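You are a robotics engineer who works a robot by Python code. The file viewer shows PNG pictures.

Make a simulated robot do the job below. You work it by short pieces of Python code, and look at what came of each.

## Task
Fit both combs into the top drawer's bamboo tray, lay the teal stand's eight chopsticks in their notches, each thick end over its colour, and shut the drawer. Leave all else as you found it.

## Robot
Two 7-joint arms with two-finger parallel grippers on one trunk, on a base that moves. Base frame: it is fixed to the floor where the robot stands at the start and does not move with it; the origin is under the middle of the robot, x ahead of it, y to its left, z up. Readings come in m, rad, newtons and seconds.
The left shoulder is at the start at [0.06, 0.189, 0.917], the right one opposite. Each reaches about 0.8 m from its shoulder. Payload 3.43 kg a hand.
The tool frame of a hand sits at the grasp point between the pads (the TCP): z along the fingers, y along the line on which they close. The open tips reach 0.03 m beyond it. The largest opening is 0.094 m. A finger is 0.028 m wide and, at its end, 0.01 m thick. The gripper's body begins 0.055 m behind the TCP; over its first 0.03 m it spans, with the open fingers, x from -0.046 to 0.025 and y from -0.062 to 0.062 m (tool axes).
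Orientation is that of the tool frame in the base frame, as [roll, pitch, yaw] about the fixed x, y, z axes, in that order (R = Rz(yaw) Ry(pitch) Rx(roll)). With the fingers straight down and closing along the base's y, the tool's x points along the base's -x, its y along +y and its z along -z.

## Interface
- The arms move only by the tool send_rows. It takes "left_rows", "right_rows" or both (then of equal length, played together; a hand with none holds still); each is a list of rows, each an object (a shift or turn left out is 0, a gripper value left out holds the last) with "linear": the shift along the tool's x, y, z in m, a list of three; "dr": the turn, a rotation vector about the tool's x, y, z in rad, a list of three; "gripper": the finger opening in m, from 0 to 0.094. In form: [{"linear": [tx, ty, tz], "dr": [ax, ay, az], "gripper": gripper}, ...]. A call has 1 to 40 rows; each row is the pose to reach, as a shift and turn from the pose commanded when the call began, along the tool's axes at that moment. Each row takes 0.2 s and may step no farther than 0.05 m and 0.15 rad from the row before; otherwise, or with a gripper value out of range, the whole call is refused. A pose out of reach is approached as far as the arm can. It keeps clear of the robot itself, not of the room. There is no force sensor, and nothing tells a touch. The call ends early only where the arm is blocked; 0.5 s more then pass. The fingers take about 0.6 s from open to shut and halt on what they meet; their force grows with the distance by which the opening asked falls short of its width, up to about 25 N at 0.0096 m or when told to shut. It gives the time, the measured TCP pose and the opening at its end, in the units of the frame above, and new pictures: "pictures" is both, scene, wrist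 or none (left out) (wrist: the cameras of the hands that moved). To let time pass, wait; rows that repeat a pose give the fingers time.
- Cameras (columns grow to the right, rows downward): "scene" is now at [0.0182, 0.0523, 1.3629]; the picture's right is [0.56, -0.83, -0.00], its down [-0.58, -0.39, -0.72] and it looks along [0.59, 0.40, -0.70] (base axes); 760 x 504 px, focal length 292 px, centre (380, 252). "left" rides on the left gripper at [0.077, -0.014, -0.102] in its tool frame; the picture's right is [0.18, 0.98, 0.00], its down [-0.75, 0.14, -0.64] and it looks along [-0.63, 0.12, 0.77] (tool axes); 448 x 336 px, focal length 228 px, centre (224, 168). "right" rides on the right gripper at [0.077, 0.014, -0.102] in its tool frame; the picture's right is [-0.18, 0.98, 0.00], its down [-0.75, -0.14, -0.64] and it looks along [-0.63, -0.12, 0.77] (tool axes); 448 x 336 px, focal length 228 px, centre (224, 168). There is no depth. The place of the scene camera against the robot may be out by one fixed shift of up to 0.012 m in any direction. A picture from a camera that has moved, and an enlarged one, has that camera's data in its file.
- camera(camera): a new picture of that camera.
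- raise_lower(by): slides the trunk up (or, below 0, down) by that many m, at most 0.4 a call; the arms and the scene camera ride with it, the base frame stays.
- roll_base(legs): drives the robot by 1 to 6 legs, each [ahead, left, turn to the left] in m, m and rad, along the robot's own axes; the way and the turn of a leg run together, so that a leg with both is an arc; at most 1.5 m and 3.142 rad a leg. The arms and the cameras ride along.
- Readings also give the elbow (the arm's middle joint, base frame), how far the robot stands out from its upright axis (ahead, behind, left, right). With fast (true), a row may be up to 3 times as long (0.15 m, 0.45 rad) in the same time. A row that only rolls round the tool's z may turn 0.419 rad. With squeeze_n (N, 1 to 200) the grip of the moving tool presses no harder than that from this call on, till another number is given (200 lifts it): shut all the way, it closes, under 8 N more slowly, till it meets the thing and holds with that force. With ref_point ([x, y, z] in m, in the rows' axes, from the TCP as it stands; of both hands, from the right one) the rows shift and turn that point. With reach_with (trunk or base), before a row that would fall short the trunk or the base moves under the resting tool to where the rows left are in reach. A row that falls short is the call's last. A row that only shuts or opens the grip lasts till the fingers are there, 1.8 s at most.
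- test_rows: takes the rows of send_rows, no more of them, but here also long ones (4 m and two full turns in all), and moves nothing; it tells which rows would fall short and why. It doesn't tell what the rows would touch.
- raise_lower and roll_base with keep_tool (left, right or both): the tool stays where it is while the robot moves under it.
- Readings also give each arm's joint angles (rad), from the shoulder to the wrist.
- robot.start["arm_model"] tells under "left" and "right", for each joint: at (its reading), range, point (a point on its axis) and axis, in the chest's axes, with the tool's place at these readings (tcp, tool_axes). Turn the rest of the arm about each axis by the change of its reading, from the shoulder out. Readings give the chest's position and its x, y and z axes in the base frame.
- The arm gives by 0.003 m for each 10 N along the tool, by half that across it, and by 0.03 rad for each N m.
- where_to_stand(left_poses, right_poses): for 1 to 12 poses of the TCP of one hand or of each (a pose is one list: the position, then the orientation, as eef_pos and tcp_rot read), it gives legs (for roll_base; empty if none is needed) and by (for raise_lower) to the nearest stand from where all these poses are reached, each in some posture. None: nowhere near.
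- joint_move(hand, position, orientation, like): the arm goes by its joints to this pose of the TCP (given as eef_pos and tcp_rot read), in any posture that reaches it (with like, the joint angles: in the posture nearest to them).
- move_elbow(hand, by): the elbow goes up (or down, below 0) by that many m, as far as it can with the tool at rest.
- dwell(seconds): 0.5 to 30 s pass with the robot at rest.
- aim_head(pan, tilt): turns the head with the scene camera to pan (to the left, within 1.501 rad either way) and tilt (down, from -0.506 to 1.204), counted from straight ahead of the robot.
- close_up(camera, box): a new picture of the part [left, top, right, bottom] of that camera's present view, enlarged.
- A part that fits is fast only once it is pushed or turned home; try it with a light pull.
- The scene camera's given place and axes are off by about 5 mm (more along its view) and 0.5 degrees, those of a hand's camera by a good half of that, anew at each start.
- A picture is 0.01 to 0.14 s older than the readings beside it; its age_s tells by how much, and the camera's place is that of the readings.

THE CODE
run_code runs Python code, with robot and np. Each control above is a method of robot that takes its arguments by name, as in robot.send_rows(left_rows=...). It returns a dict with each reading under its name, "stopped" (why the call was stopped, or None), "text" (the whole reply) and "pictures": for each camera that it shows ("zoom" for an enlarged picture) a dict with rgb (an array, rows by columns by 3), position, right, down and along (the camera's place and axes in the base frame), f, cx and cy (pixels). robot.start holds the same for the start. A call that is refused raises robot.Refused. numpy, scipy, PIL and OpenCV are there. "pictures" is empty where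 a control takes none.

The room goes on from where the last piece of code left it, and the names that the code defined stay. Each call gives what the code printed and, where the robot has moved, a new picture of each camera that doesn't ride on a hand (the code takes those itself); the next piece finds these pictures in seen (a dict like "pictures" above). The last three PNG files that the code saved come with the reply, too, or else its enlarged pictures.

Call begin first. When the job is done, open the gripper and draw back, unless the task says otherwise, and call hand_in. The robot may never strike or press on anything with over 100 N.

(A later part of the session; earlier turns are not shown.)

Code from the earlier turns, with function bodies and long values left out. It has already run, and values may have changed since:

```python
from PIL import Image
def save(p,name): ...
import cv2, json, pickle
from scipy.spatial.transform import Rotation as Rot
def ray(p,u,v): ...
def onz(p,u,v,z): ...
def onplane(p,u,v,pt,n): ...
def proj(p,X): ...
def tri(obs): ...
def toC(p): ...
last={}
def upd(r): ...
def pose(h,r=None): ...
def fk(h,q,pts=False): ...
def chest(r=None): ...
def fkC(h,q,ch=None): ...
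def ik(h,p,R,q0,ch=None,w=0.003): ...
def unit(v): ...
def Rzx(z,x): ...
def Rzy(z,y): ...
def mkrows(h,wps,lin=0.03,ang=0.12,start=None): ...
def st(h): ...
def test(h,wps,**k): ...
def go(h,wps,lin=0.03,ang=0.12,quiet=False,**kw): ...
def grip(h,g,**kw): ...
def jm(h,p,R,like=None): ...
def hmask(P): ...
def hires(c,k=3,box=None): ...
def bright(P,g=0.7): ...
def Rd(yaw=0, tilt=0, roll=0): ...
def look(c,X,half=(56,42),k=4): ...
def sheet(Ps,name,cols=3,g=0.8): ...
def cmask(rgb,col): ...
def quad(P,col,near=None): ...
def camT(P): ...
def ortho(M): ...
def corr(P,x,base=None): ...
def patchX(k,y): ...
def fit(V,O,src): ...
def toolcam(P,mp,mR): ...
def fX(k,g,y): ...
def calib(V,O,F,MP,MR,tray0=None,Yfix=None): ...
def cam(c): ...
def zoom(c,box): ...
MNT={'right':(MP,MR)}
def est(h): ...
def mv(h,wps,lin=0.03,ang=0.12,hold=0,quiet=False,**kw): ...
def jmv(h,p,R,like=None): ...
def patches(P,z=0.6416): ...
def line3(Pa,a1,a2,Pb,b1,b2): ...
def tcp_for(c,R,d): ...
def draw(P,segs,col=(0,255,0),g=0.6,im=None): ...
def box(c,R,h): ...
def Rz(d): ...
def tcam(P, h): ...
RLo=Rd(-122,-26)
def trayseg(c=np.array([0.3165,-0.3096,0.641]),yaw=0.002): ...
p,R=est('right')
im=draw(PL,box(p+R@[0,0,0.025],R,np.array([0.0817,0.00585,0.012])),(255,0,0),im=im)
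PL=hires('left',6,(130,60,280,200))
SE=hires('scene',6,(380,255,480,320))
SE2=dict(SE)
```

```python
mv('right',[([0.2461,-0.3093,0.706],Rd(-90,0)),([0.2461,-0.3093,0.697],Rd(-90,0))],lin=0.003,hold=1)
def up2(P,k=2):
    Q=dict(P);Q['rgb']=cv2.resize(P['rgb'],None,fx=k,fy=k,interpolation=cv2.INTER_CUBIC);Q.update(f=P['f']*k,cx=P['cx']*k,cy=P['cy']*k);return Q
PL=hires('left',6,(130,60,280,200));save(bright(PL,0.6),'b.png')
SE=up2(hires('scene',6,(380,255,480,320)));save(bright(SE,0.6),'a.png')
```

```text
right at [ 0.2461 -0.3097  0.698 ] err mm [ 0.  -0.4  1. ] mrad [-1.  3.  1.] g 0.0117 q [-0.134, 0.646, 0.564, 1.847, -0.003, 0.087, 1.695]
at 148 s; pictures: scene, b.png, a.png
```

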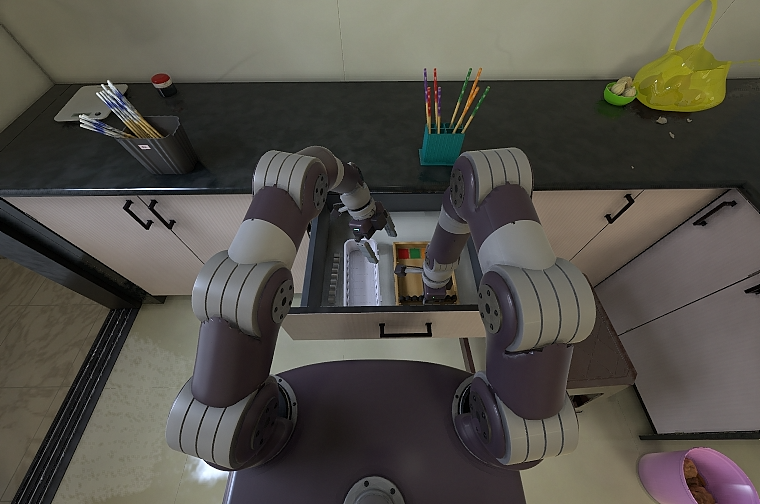

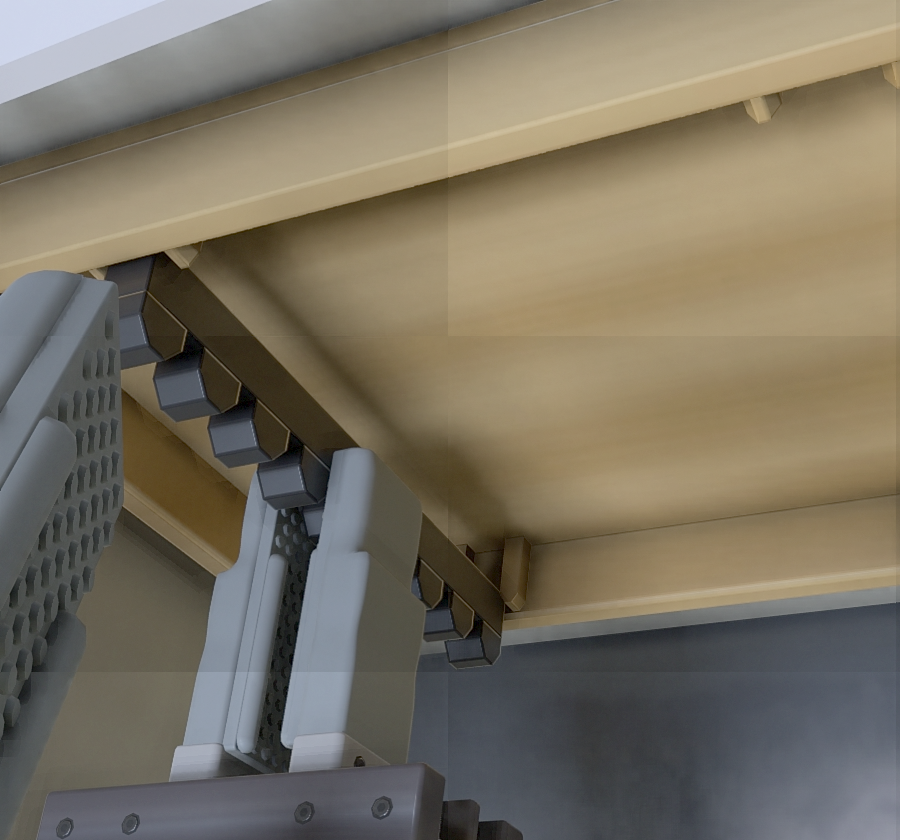

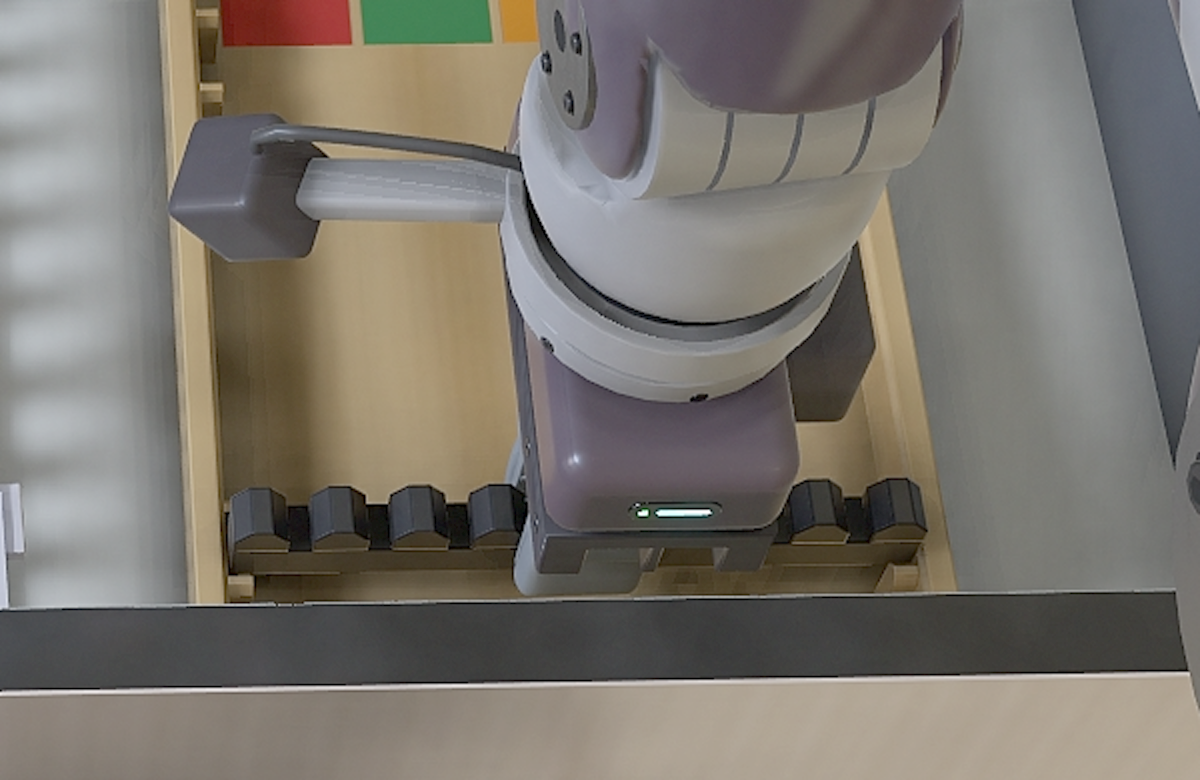

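```python
mv('right',[([0.2461,-0.3093,0.684],Rd(-90,0))],lin=0.004,hold=1)
P1=hires('left',6,(130,60,280,200))
mv('right',[([0.2461,-0.3093,0.6755],Rd(-90,0))],lin=0.003,hold=2)
PL=hires('left',6,(130,60,280,200));sheet([P1,PL],'b.png',2,0.6)
```

```text
right at [ 0.2464 -0.3093  0.685 ] err mm [ 0.3 -0.   1. ] mrad [0. 1. 1.] g 0.0117 q [-0.136, 0.686, 0.572, 1.817, -0.003, 0.066, 1.696]
right at [ 0.246  -0.3105  0.6799] err mm [-0.1 -1.2  4.4] mrad [-1.  0.  1.] g 0.0116 q [-0.134, 0.702, 0.576, 1.805, -0.009, 0.059, 1.702]
at 151 s; pictures: scene, b.png
```

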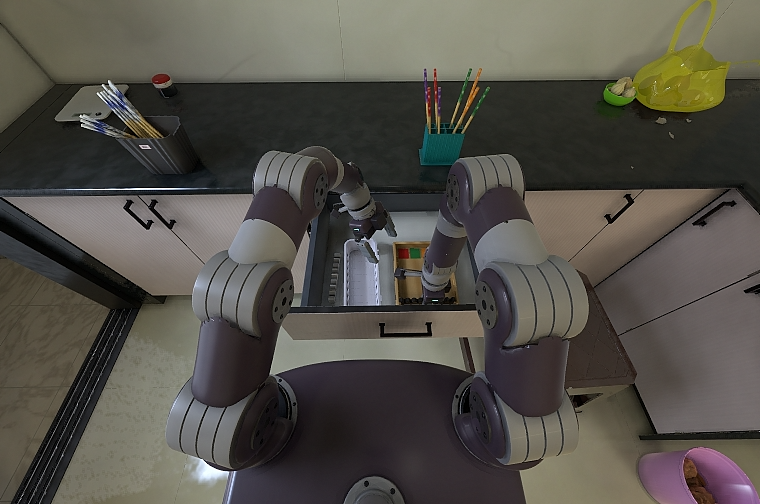

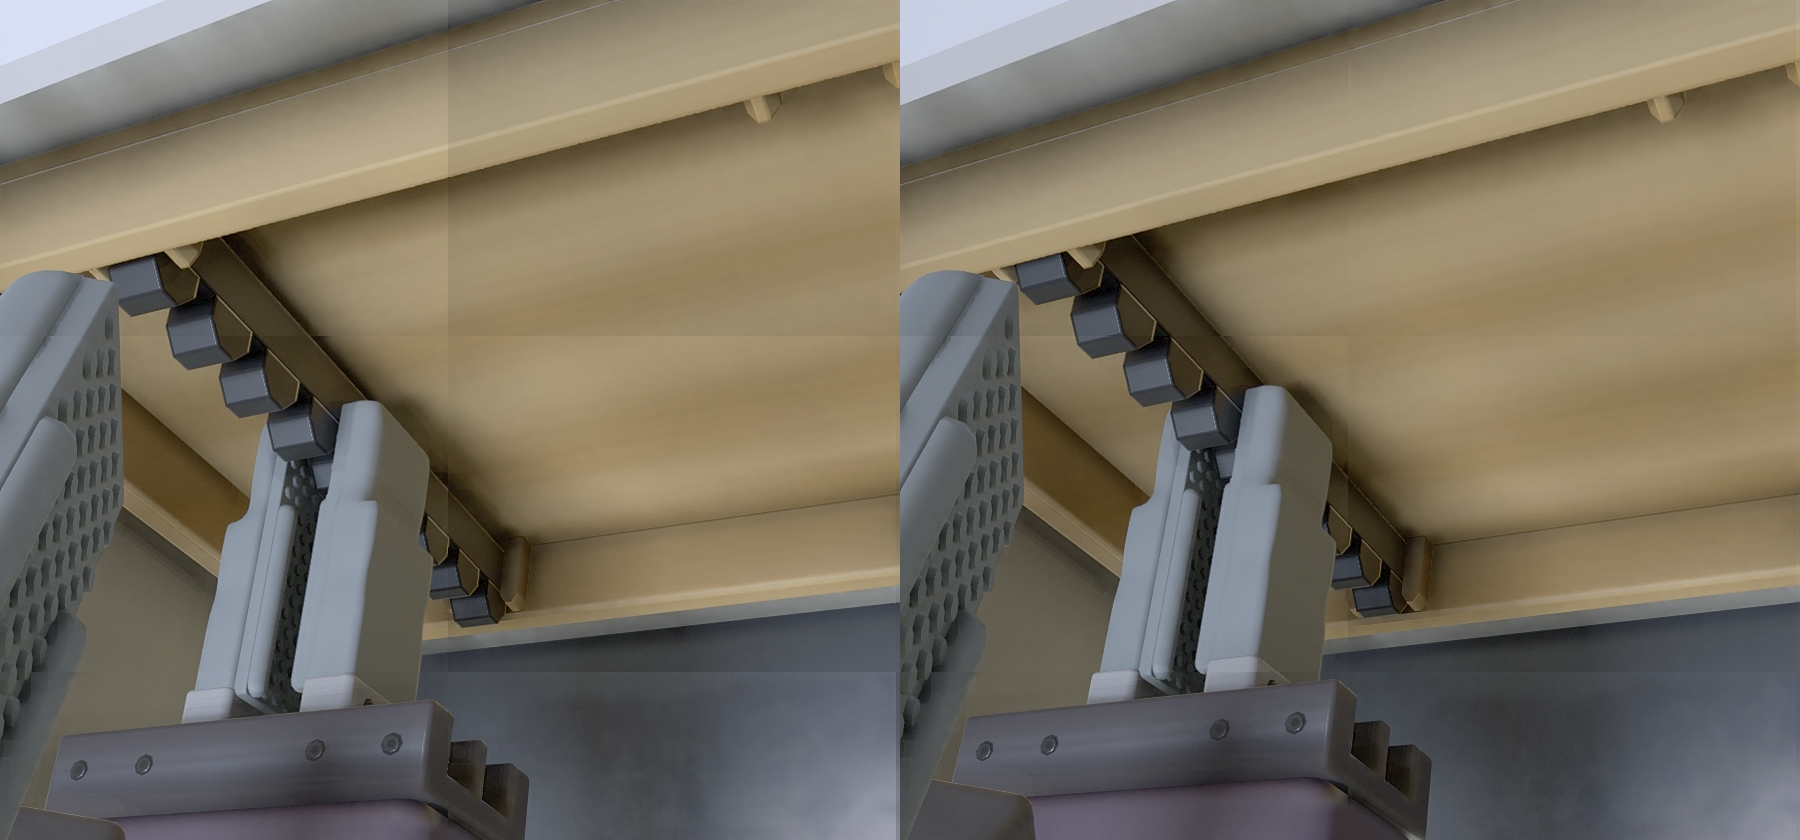

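```python
mv('right',[([0.2461,-0.3093,0.679],Rd(-90,0))],lin=0.004)
grip('right',0.03)
mv('right',[([0.2461,-0.3093,0.73],Rd(-90,0)),([0.28,-0.33,0.80],Rd(-90,0),0.094)],lin=0.02)
PL=hires('left',6,(130,60,280,200));save(bright(PL,0.6),'b.png')
PR=hires('right',4,(56,0,392,168));save(bright(PR,0.6),'a.png')
```

```text
right at [ 0.2462 -0.3102  0.6803] err mm [ 0.1 -0.9  1.3] mrad [-1.  1.  1.] g 0.0116 q [-0.134, 0.698, 0.576, 1.806, -0.01, 0.059, 1.703]
right grip 0.0295 None
right at [ 0.28   -0.33    0.8009] err mm [-0.  -0.   0.9] mrad [ 1. -3.  2.] g 0.0936 q [-0.065, 0.433, 0.419, 1.89, 0.002, 0.394, 1.62]
at 154 s; pictures: scene, b.png, a.png
```

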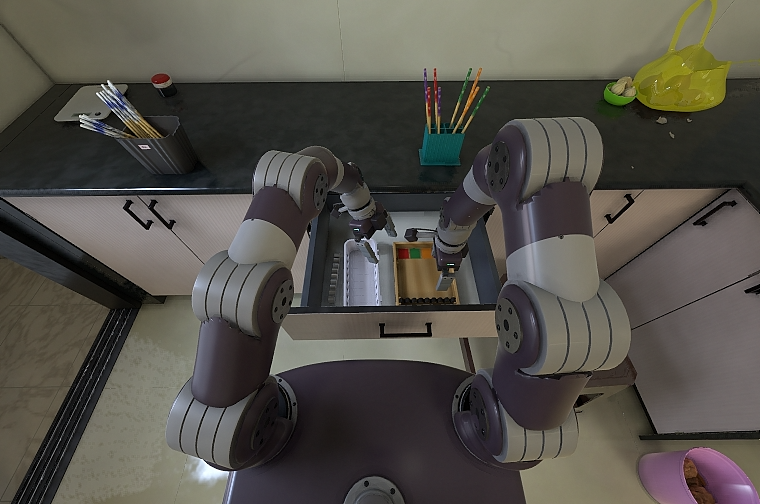

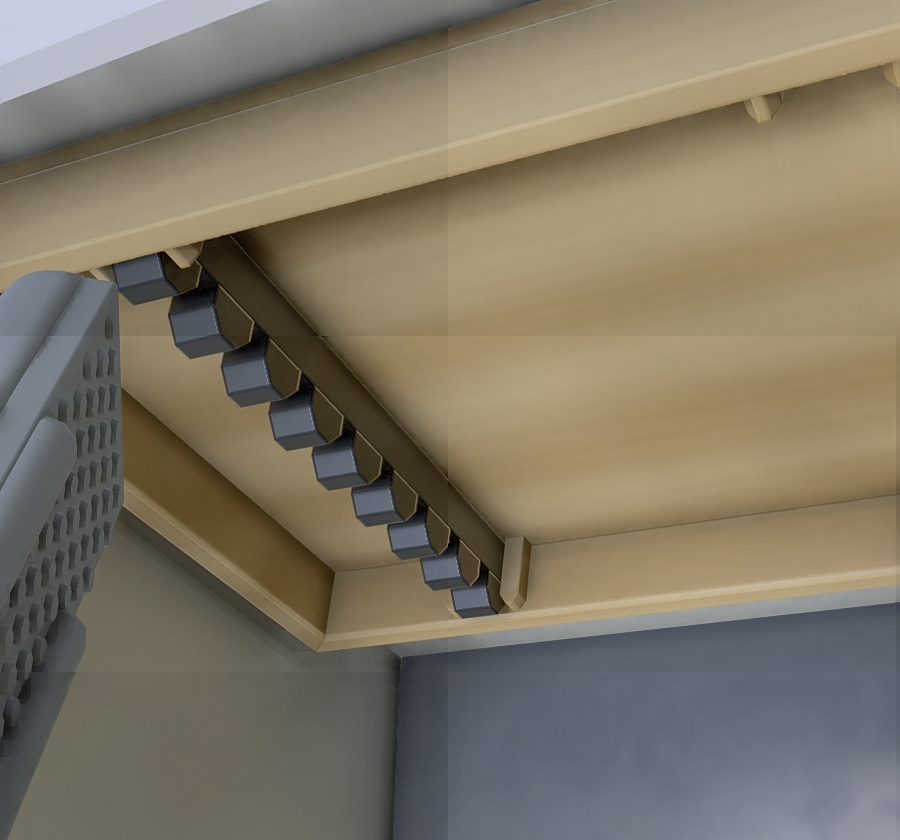

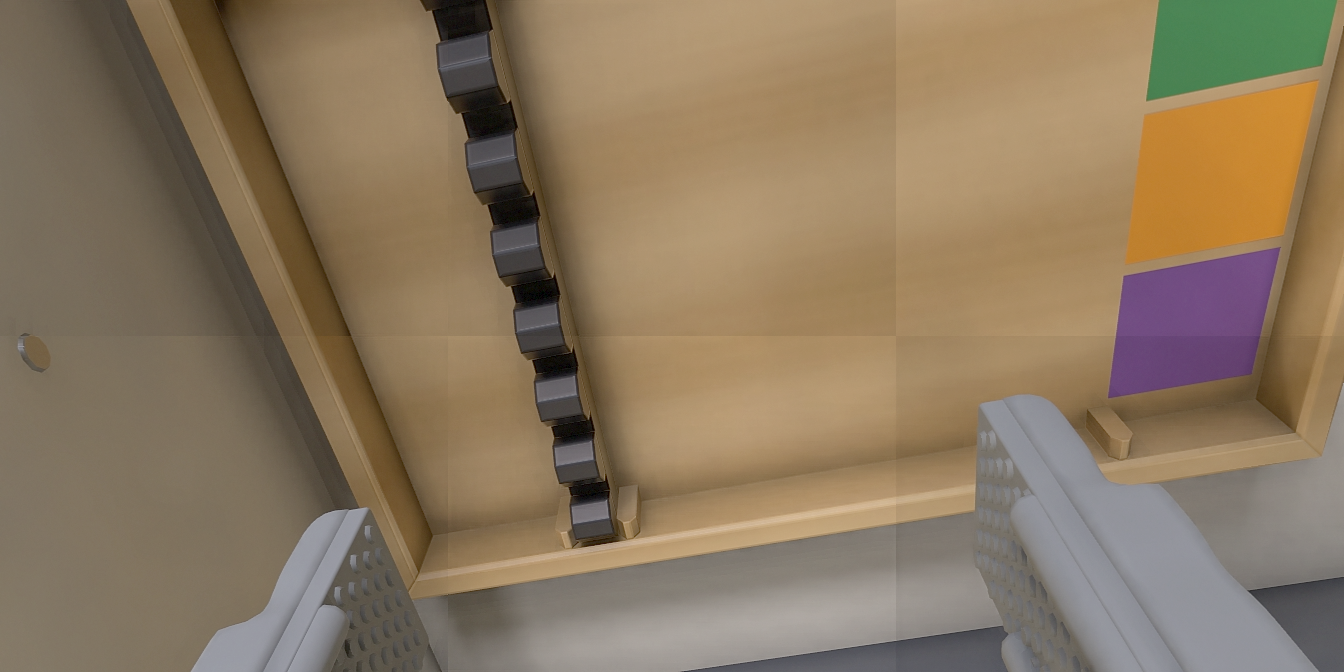

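```python
mv('left',[([0.35,-0.10,0.84],Rd(-110,-5)),([0.28,0.05,0.92],Rd(-90,0)),([0.22,0.22,0.93],Rd(-70,0))],lin=0.03)
RG=Rd(-2.7,0,-3)
cg=np.array([0.3334,-0.0335,0.655])
test('right',[([0.32,-0.2,0.80],Rd(-20,0)),(tcp_for(cg,RG,0.13),RG),(tcp_for(cg,RG,0.02),RG)])
mv('right',[([0.32,-0.2,0.80],Rd(-20,0)),(tcp_for(cg,RG,0.13),RG,0.026)],lin=0.03)
mv('right',[(tcp_for(cg,RG,0.075),RG,0.026)],lin=0.015,hold=1)
def camtool(P,h):
    cp,cR=P['raw'];mp,mR=MNT[h];R3=ortho(cR@mR.T);return cp-R3@mp,R3
P=hires('right',4,(140,0,364,168))
im=draw(P,box([0.3334,-0.0335,0.6514],Rz(-2.7),np.array([0.0817,0.0078,0.013])))
p,R=camtool(P,'right');im=draw(P,[(p+R@[x,y,0.03],p+R@[x,y,0.083]) for x in(-0.014,0.014) for y in(-0.013,0.013)]+[(p+R@[x,y,0.03],p+R@[x,y,0.053]) for x in(-0.014,0.014) for y in(-0.0275,0.0275)],(255,0,0),im=im)
Image.fromarray(im).save('a.png')
```

```text
left at [0.2195 0.2203 0.9273] err mm [-0.5  0.3 -2.7] mrad [ 1.  3. -0.] g 0.0943 q [0.606, 0.152, 0.319, 1.899, -0.002, 0.773, -1.815]
every row is in reach
right at [ 0.3339 -0.0405  0.7841] err mm [ 0.8 -0.2 -0.8] mrad [-2. -3. -1.] g 0.0262 q [-0.649, 0.902, 0.209, 1.248, 0.056, 0.747, 0.646]
right at [ 0.335  -0.0368  0.7309] err mm [1.8 0.7 1. ] mrad [-2. -2. -3.] g 0.0262 q [-0.653, 1.026, 0.229, 1.173, 0.061, 0.681, 0.644]
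at 164 s; pictures: scene, a.png
```

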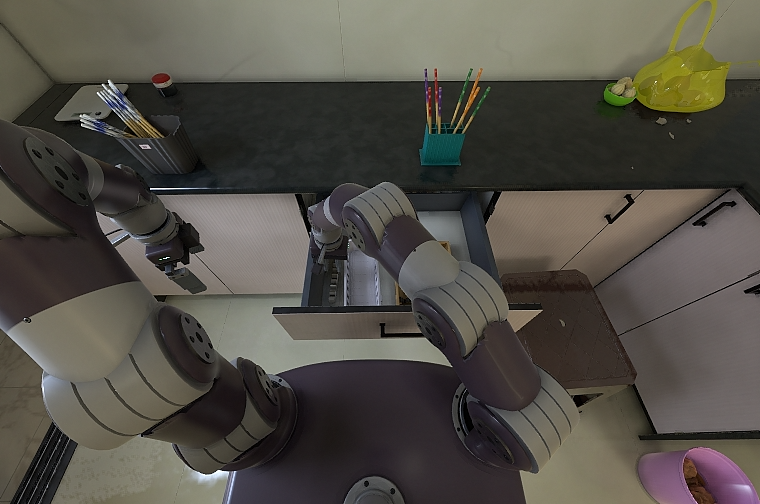

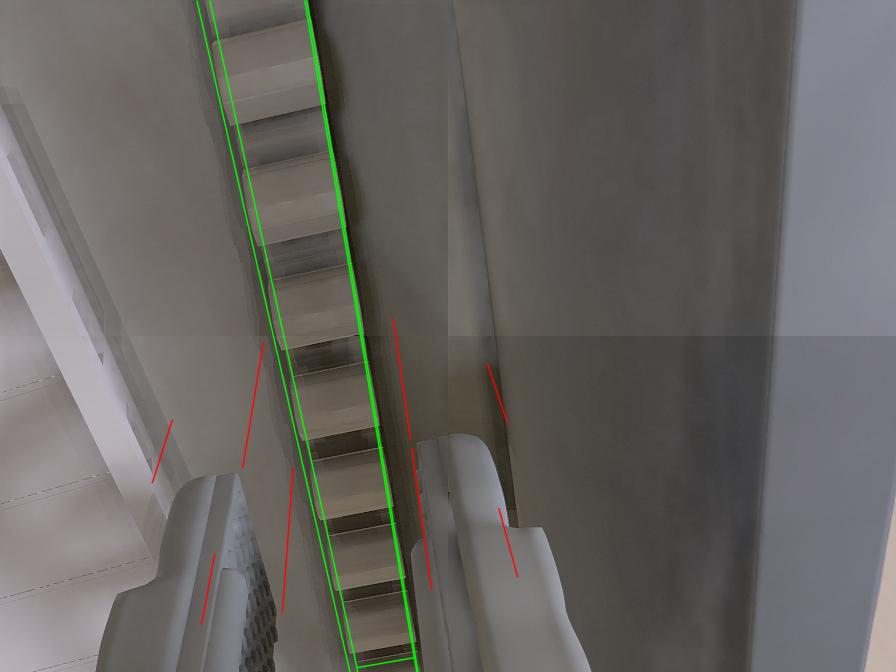

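```python
grip('right',0.0225)
cg2=cg+[-0.001,0,0]
mv('right',[(tcp_for(cg2,RG,0.021),RG)],lin=0.008,hold=1)
P1=hires('right',3,(150,0,299,224))
grip('right',0.0,squeeze_n=15)
P2=hires('right',3,(150,0,299,224))
sheet([P1,P2],'a.png',2,0.7);print(est('right'))
```

```text
right grip 0.0222 None
right at [ 0.334  -0.0327  0.6757] err mm [ 1.7  1.9 -0.3] mrad [-2. -1. -3.] g 0.0222 q [-0.661, 1.171, 0.234, 1.073, 0.065, 0.628, 0.648]
right grip 0.0159 None
(array([ 0.3335, -0.0332,  0.6755]), array([[-0.9988,  0.049 ,  0.0017],
       [ 0.0491,  0.9976,  0.0479],
       [ 0.0006,  0.0479, -0.9989]]))
at 167 s; pictures: scene, a.png
```

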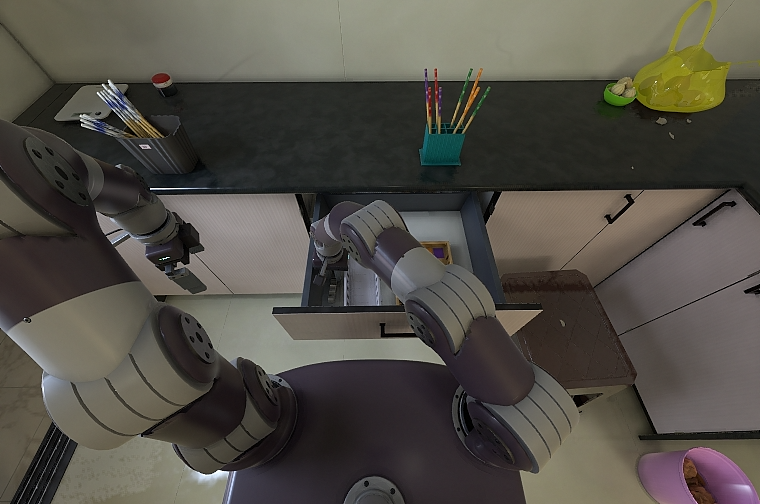

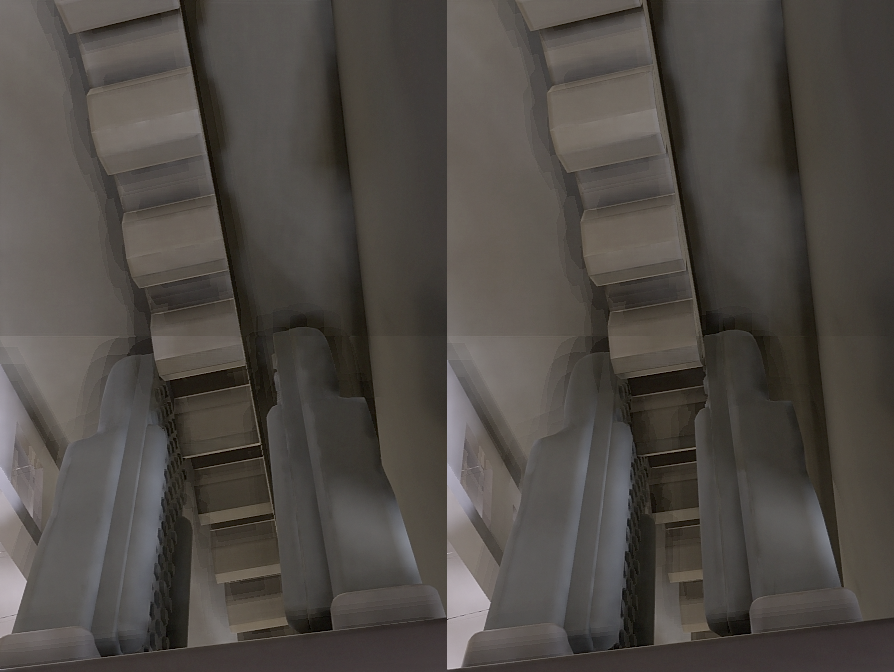

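```python
grip('right',0.0,squeeze_n=25)
mv('right',[(tcp_for(cg2,RG,0.115),RG)],lin=0.015)
mv('right',[([0.335,-0.25,0.77],Rd(-10,0)),([0.34,-0.31,0.77],Rd(-90,0))],lin=0.025,ang=0.1)
mv('right',[([0.3861,-0.3091,0.75],Rd(-90,0)),([0.3861,-0.3091,0.716],Rd(-90,0))],lin=0.015,hold=1)
SE=up2(hires('scene',6,(380,225,480,290)));save(bright(SE,0.6),'a.png')
RLo=Rd(-62,-26)
mv('left',[([0.26,0.0,0.93],Rd(-70,0)),([0.29,-0.12,0.84],Rd(-65,-15)),([0.305,-0.165,0.785],RLo)],lin=0.03,hold=1)
PL=look('left',[0.386,-0.30,0.665],(75,70),6);save(bright(PL,0.6),'b.png')
```

```text
right grip 0.0156 None
right at [ 0.3318 -0.0391  0.7693] err mm [-0.3  0.5 -0.5] mrad [ 4.  2. -3.] g 0.0156 q [-0.651, 0.922, 0.232, 1.232, 0.068, 0.723, 0.639]
right at [ 0.3399 -0.3101  0.7724] err mm [-0.1 -0.1  2.4] mrad [-2.  2.  2.] g 0.0155 q [-0.105, 0.627, 0.417, 1.592, -0.003, 0.506, 1.665]
right at [ 0.386  -0.3092  0.7175] err mm [-0.1 -0.1  1.5] mrad [-4.  3.  2.] g 0.0155 q [-0.098, 0.887, 0.367, 1.34, -0.003, 0.55, 1.658]
left at [ 0.3023 -0.165   0.7838] err mm [-2.7 -0.  -1.2] mrad [ 6.  5. -0.] g 0.0943 q [-0.333, 0.232, 0.974, 1.497, 1.26, 0.311, -1.932]
at 181 s; pictures: scene, a.png, b.png
```

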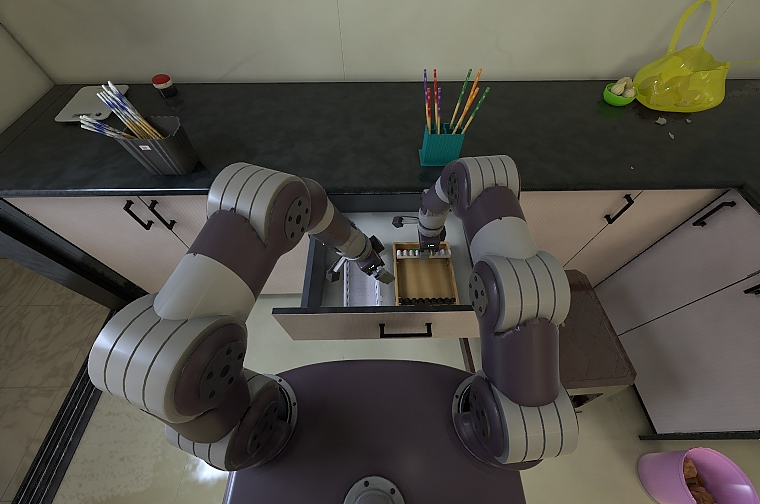

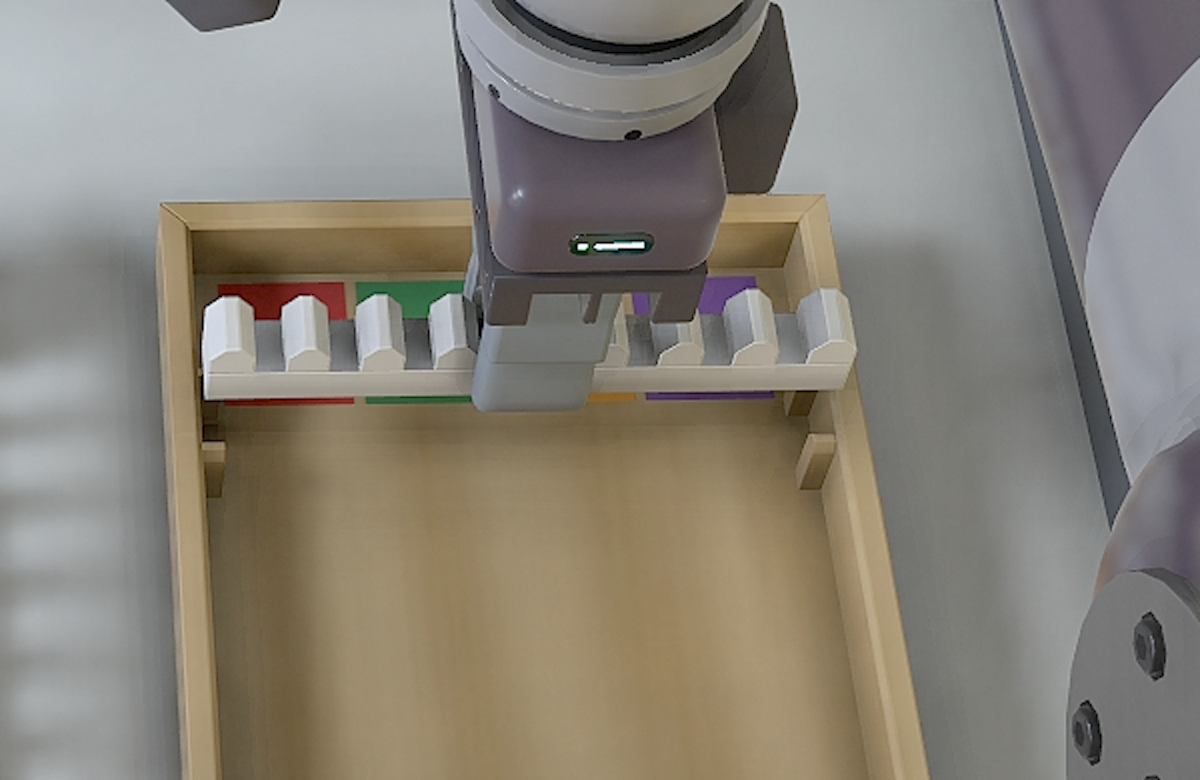

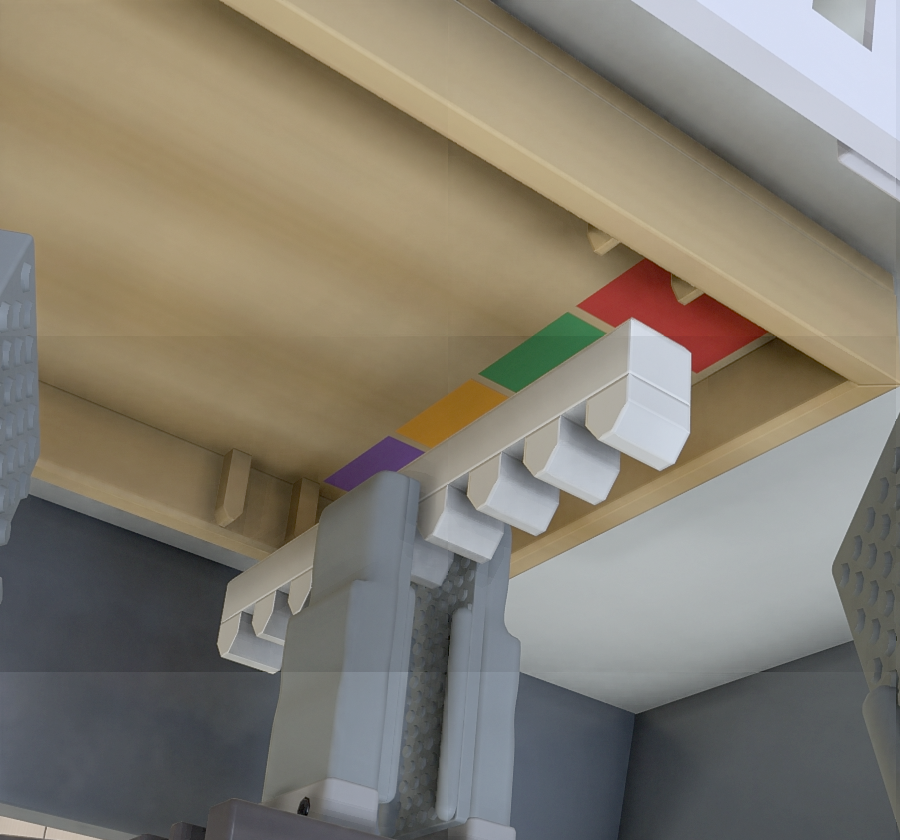

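```python
print('ribs R',[onz(PL,*uv,0.641) for uv in[(233,448),(251,456),(303,478),(320,486)]])
print('rib tops',[onz(PL,*uv,0.664) for uv in[(226,527),(603,254),(685,304)]])
for z in(0.678,0.679,0.680):
    a,b,c=[onz(PL,*uv,z) for uv in[(631,318),(228,585),(691,353)]];print(z,a,b,c,np.linalg.norm(a-b),(a+b)/2)
mv('right',[([0.3861,-0.3091,0.705],Rd(-90,0))],lin=0.005,hold=1)
SE=up2(hires('scene',6,(380,225,480,290)));save(bright(SE,0.6),'a.png')
PL=look('left',[0.386,-0.30,0.665],(75,70),6);save(bright(PL,0.6),'b.png')
```

```text
ribs R [array([ 0.371 , -0.3877,  0.641 ]), array([ 0.377 , -0.3879,  0.641 ]), array([ 0.3946, -0.3881,  0.641 ]), array([ 0.4008, -0.3885,  0.641 ])]
rib tops [array([ 0.3746, -0.3913,  0.664 ]), array([ 0.3737, -0.2313,  0.664 ]), array([ 0.3965, -0.2315,  0.664 ])]
0.678 [ 0.3793 -0.2287  0.678 ] [ 0.3809 -0.3974  0.678 ] [ 0.3957 -0.2288  0.678 ] 0.16874538430211622 [ 0.3801 -0.313   0.678 ]
0.679 [ 0.3784 -0.2277  0.679 ] [ 0.38   -0.3954  0.679 ] [ 0.3947 -0.2278  0.679 ] 0.16770981459610204 [ 0.3792 -0.3115  0.679 ]
0.68 [ 0.3775 -0.2267  0.68  ] [ 0.3791 -0.3933  0.68  ] [ 0.3937 -0.2268  0.68  ] 0.1666742448900878 [ 0.3783 -0.31    0.68  ]
right at [ 0.3854 -0.3103  0.7055] err mm [-0.7 -1.2  0.5] mrad [-2.  1.  3.] g 0.0155 q [-0.098, 0.916, 0.375, 1.326, -0.005, 0.525, 1.658]
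at 182 s; pictures: scene, a.png, b.png
```

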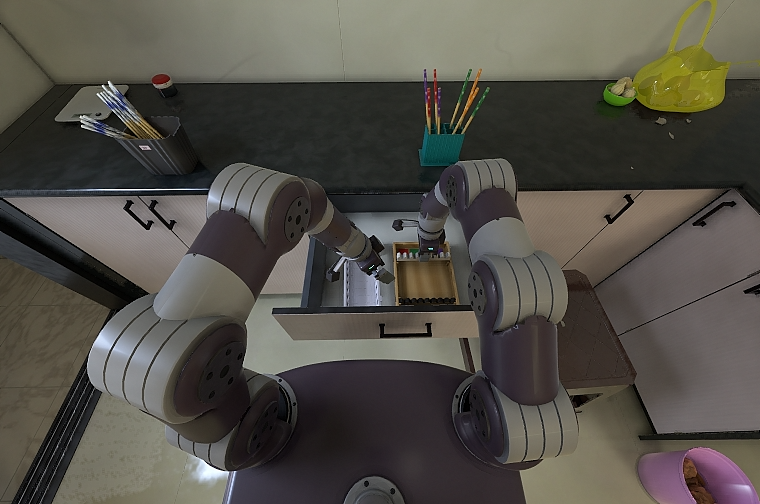

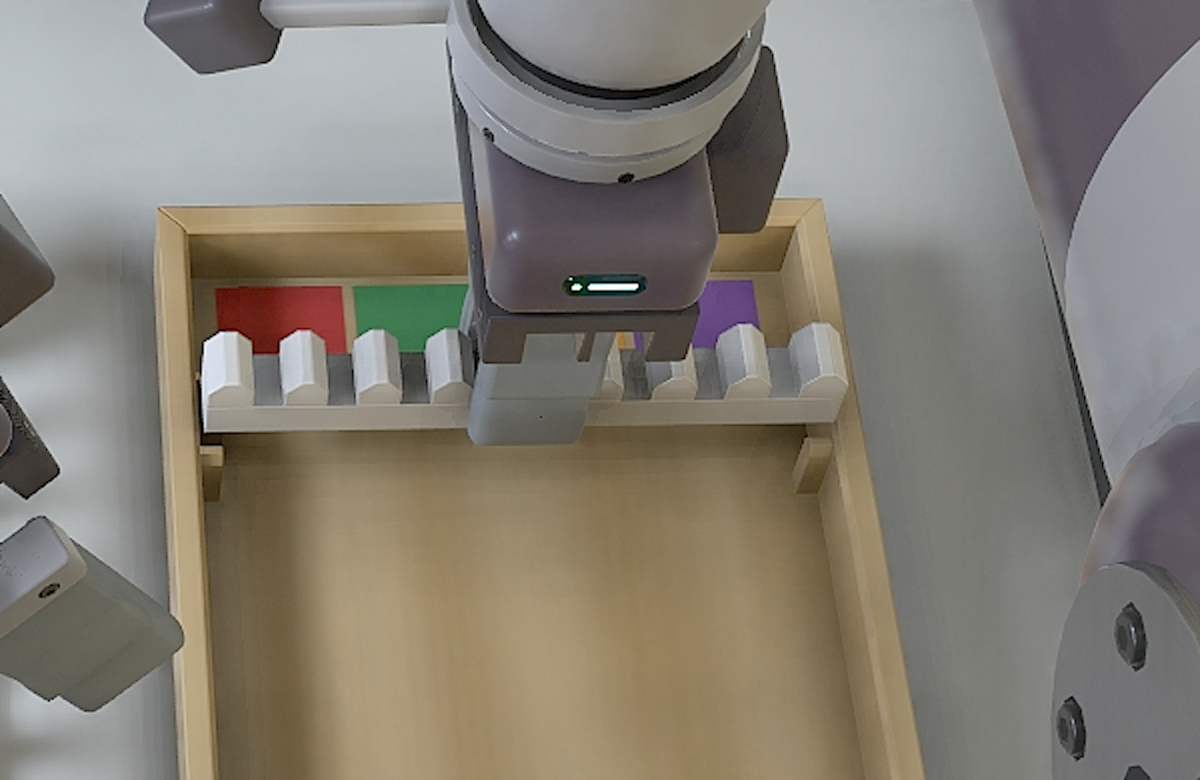

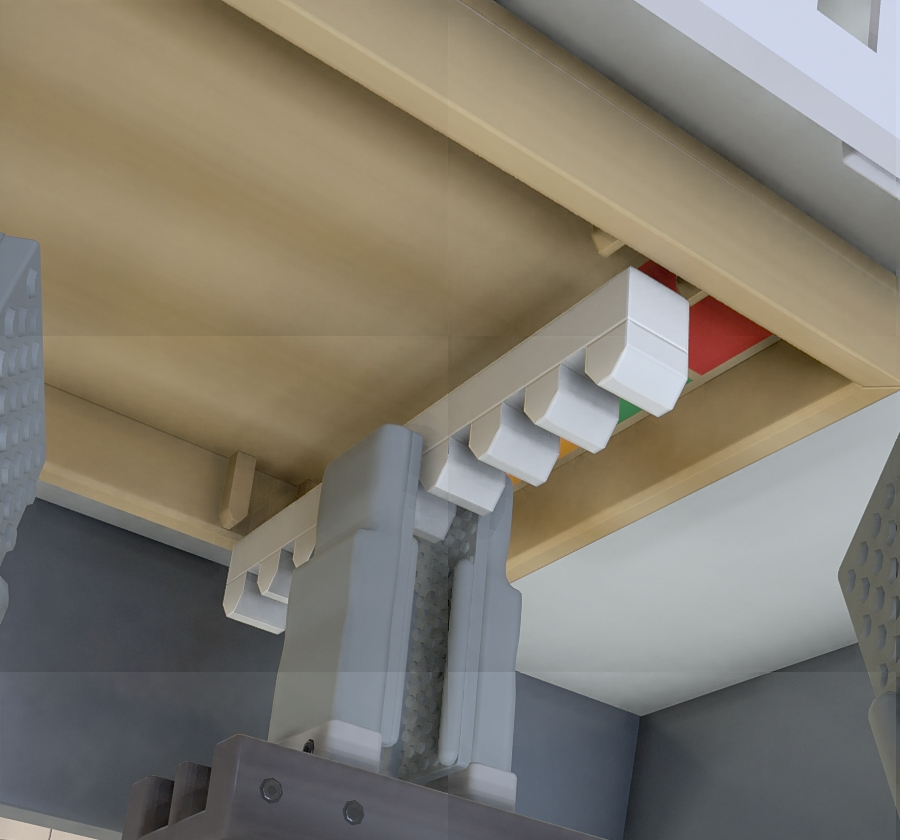

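```python
print('rib tops',[onz(PL,*uv,0.664) for uv in[(230,529),(606,257)]],[onz(PL,*uv,0.641) for uv in[(238,451),(256,459)]])
for z in(0.667,0.669,0.671):
    a,b,c=[onz(PL,*uv,z) for uv in[(631,267),(233,544),(689,301)]];print(z,a,b,c,np.linalg.norm(a-b),(a+b)/2)
mv('right',[([0.3861,-0.3078,0.7045],Rd(-90.1,0))],lin=0.005,hold=1)
SE=hires('scene',6,(380,225,480,290));sheet([up2(SE,4)['rgb'][600:1000,300:700],up2(SE,4)['rgb'][600:1000,1450:1850]],'a.png',2)
PL=look('left',[0.386,-0.30,0.665],(75,70),6);save(bright(PL,0.6),'b.png')
```

```text
rib tops [array([ 0.3738, -0.3903,  0.664 ]), array([ 0.3733, -0.2316,  0.664 ])] [array([ 0.3707, -0.3871,  0.641 ]), array([ 0.3767, -0.3873,  0.641 ])]
0.667 [ 0.3765 -0.2277  0.667 ] [ 0.3764 -0.3925  0.667 ] [ 0.3922 -0.2276  0.667 ] 0.1647441220185446 [ 0.3764 -0.3101  0.667 ]
0.669 [ 0.3749 -0.2259  0.669 ] [ 0.3747 -0.3887  0.669 ] [ 0.3904 -0.2257  0.669 ] 0.16285209282357788 [ 0.3748 -0.3073  0.669 ]
0.671 [ 0.3732 -0.224   0.671 ] [ 0.3731 -0.385   0.671 ] [ 0.3886 -0.2239  0.671 ] 0.16096006362861112 [ 0.3732 -0.3045  0.671 ]
right at [ 0.386  -0.3086  0.705 ] err mm [-0.1 -0.8  0.5] mrad [-3.  3.  5.] g 0.0155 q [-0.101, 0.922, 0.374, 1.319, -0.005, 0.529, 1.662]
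at 183 s; pictures: scene, a.png, b.png
```

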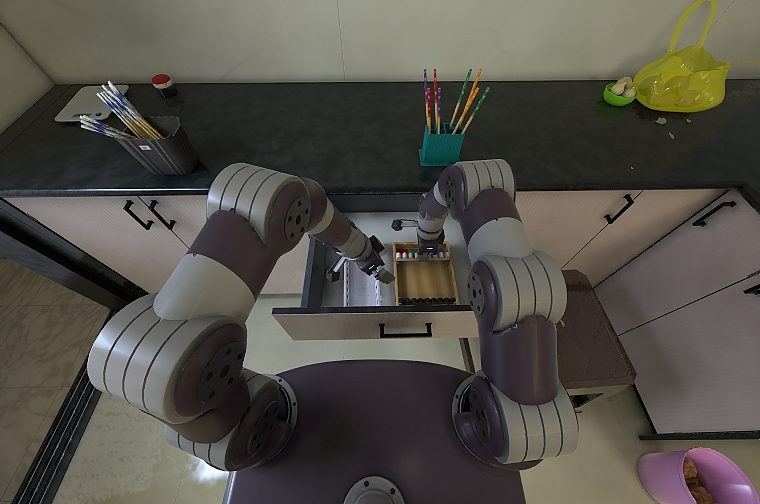

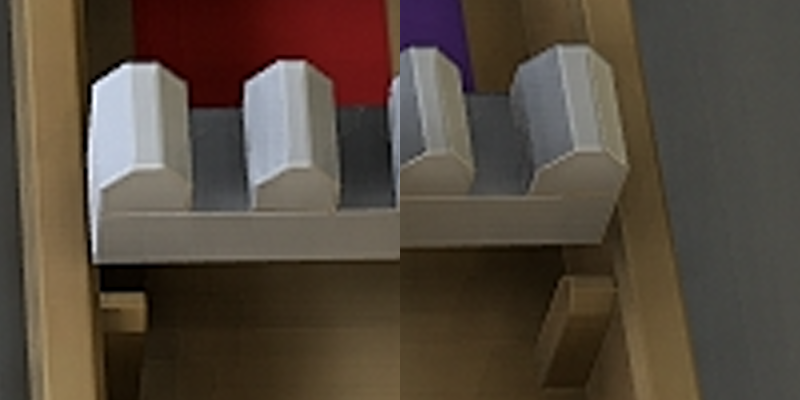

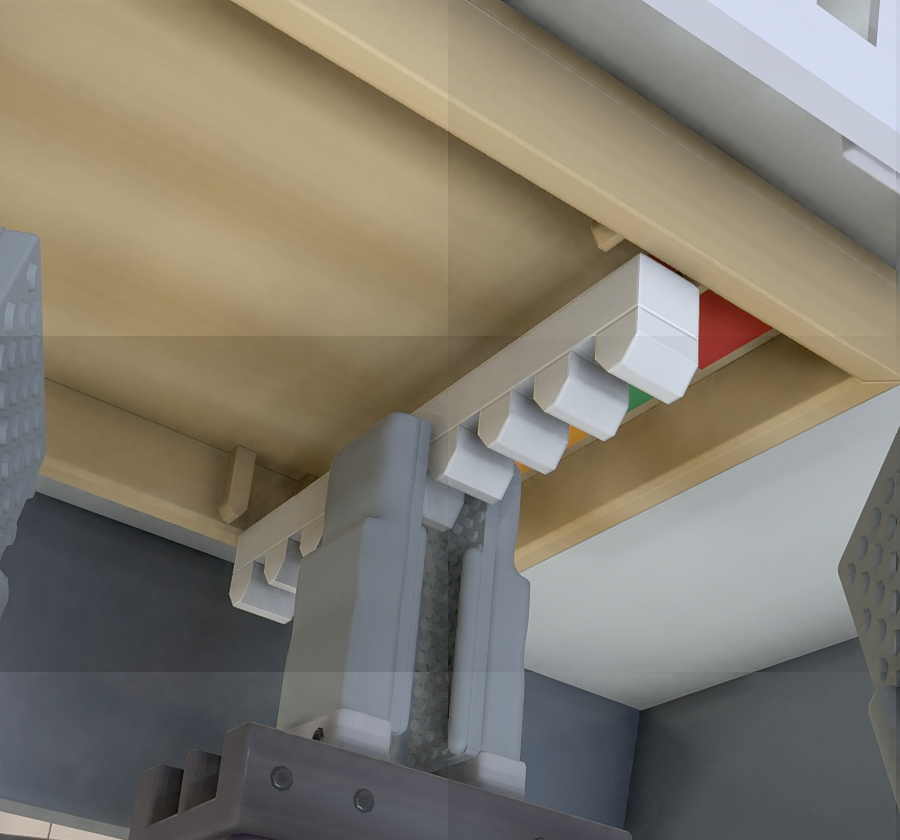

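```python
print('rib tops',[onz(PL,*uv,0.664) for uv in[(229,524),(605,252)]],[onz(PL,*uv,0.641) for uv in[(237,446),(255,454)]])
for z in(0.667,0.668):
    a,b,c=[onz(PL,*uv,z) for uv in[(641,252),(239,534),(699,287)]];print(z,a,b,c,np.linalg.norm(a-b),(a+b)/2)
mv('right',[([0.3864,-0.3085,0.704],Rd(-90.1,0)),([0.3864,-0.3085,0.6965],Rd(-90.1,0))],lin=0.002,hold=1)
SE=hires('scene',6,(380,225,480,290));sheet([up2(SE,4)['rgb'][600:1000,300:700],up2(SE,4)['rgb'][600:1000,1450:1850]],'a.png',2)
PL=look('left',[0.386,-0.30,0.665],(75,70),6);save(bright(PL,0.6),'b.png')
```

```text
rib tops [array([ 0.3739, -0.3907,  0.664 ]), array([ 0.3734, -0.2317,  0.664 ])] [array([ 0.3708, -0.3875,  0.641 ]), array([ 0.3768, -0.3878,  0.641 ])]
0.667 [ 0.3761 -0.2243  0.667 ] [ 0.3764 -0.3887  0.667 ] [ 0.3918 -0.2242  0.667 ] 0.16438235056314443 [ 0.3763 -0.3065  0.667 ]
0.668 [ 0.3753 -0.2234  0.668 ] [ 0.3756 -0.3868  0.668 ] [ 0.3909 -0.2233  0.668 ] 0.163437873140808 [ 0.3755 -0.3051  0.668 ]
right at [ 0.3862 -0.3081  0.697 ] err mm [-0.2  0.4  0.5] mrad [-3.  5.  7.] g 0.0155 q [-0.103, 0.944, 0.374, 1.304, -0.005, 0.525, 1.66]
at 184 s; pictures: scene, a.png, b.png
```

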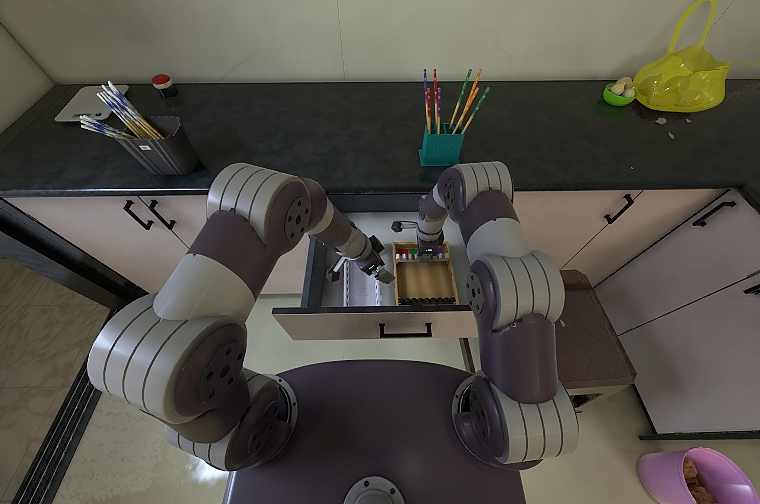

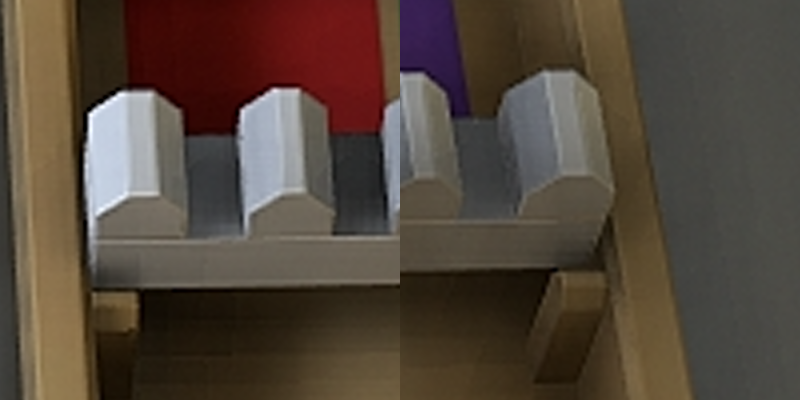

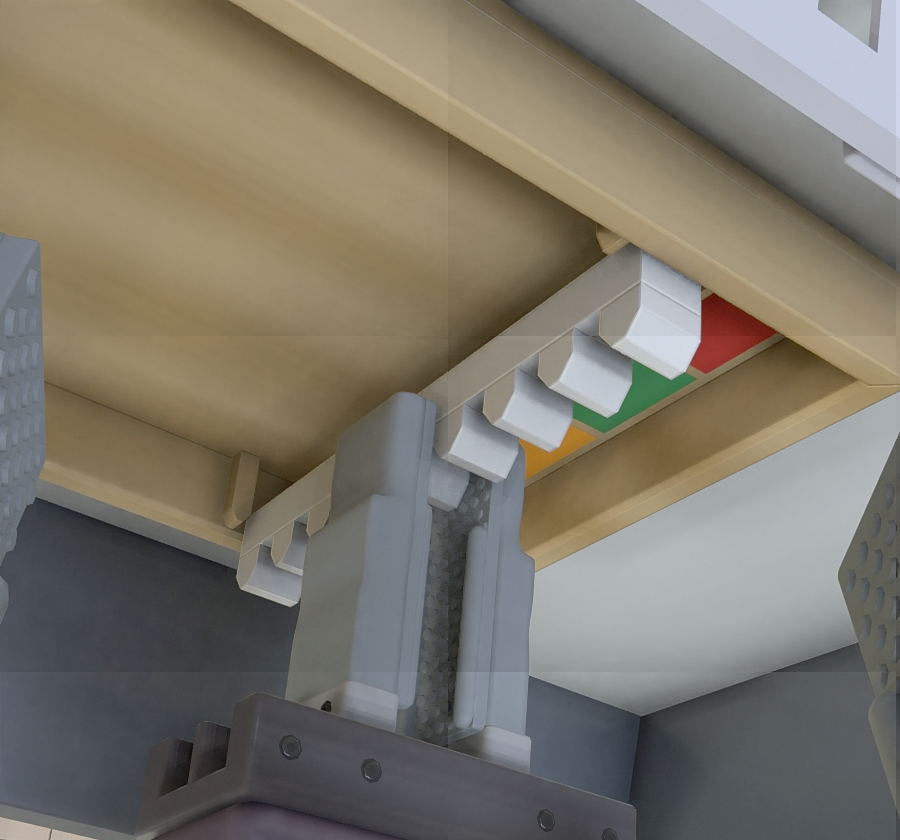

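```python
mv('right',[([0.3864,-0.3088,0.684],Rd(-90.1,0))],lin=0.003,hold=1)
P1=look('left',[0.386,-0.30,0.665],(75,70),6)
mv('right',[([0.3864,-0.3088,0.6745],Rd(-90.1,0))],lin=0.003,hold=2)
PL=look('left',[0.386,-0.30,0.665],(75,70),6);sheet([P1,PL],'b.png',2,0.6)
```

```text
right at [ 0.3865 -0.3084  0.6834] err mm [ 0.1  0.4 -0.6] mrad [-2. -4.  0.] g 0.0155 q [-0.101, 0.974, 0.38, 1.286, -0.005, 0.494, 1.667]
right at [ 0.3867 -0.3081  0.6808] err mm [0.3 0.7 6.3] mrad [ 0. -4.  1.] g 0.0155 q [-0.099, 0.991, 0.377, 1.271, 0.0, 0.499, 1.658]
at 187 s; pictures: scene, b.png
```

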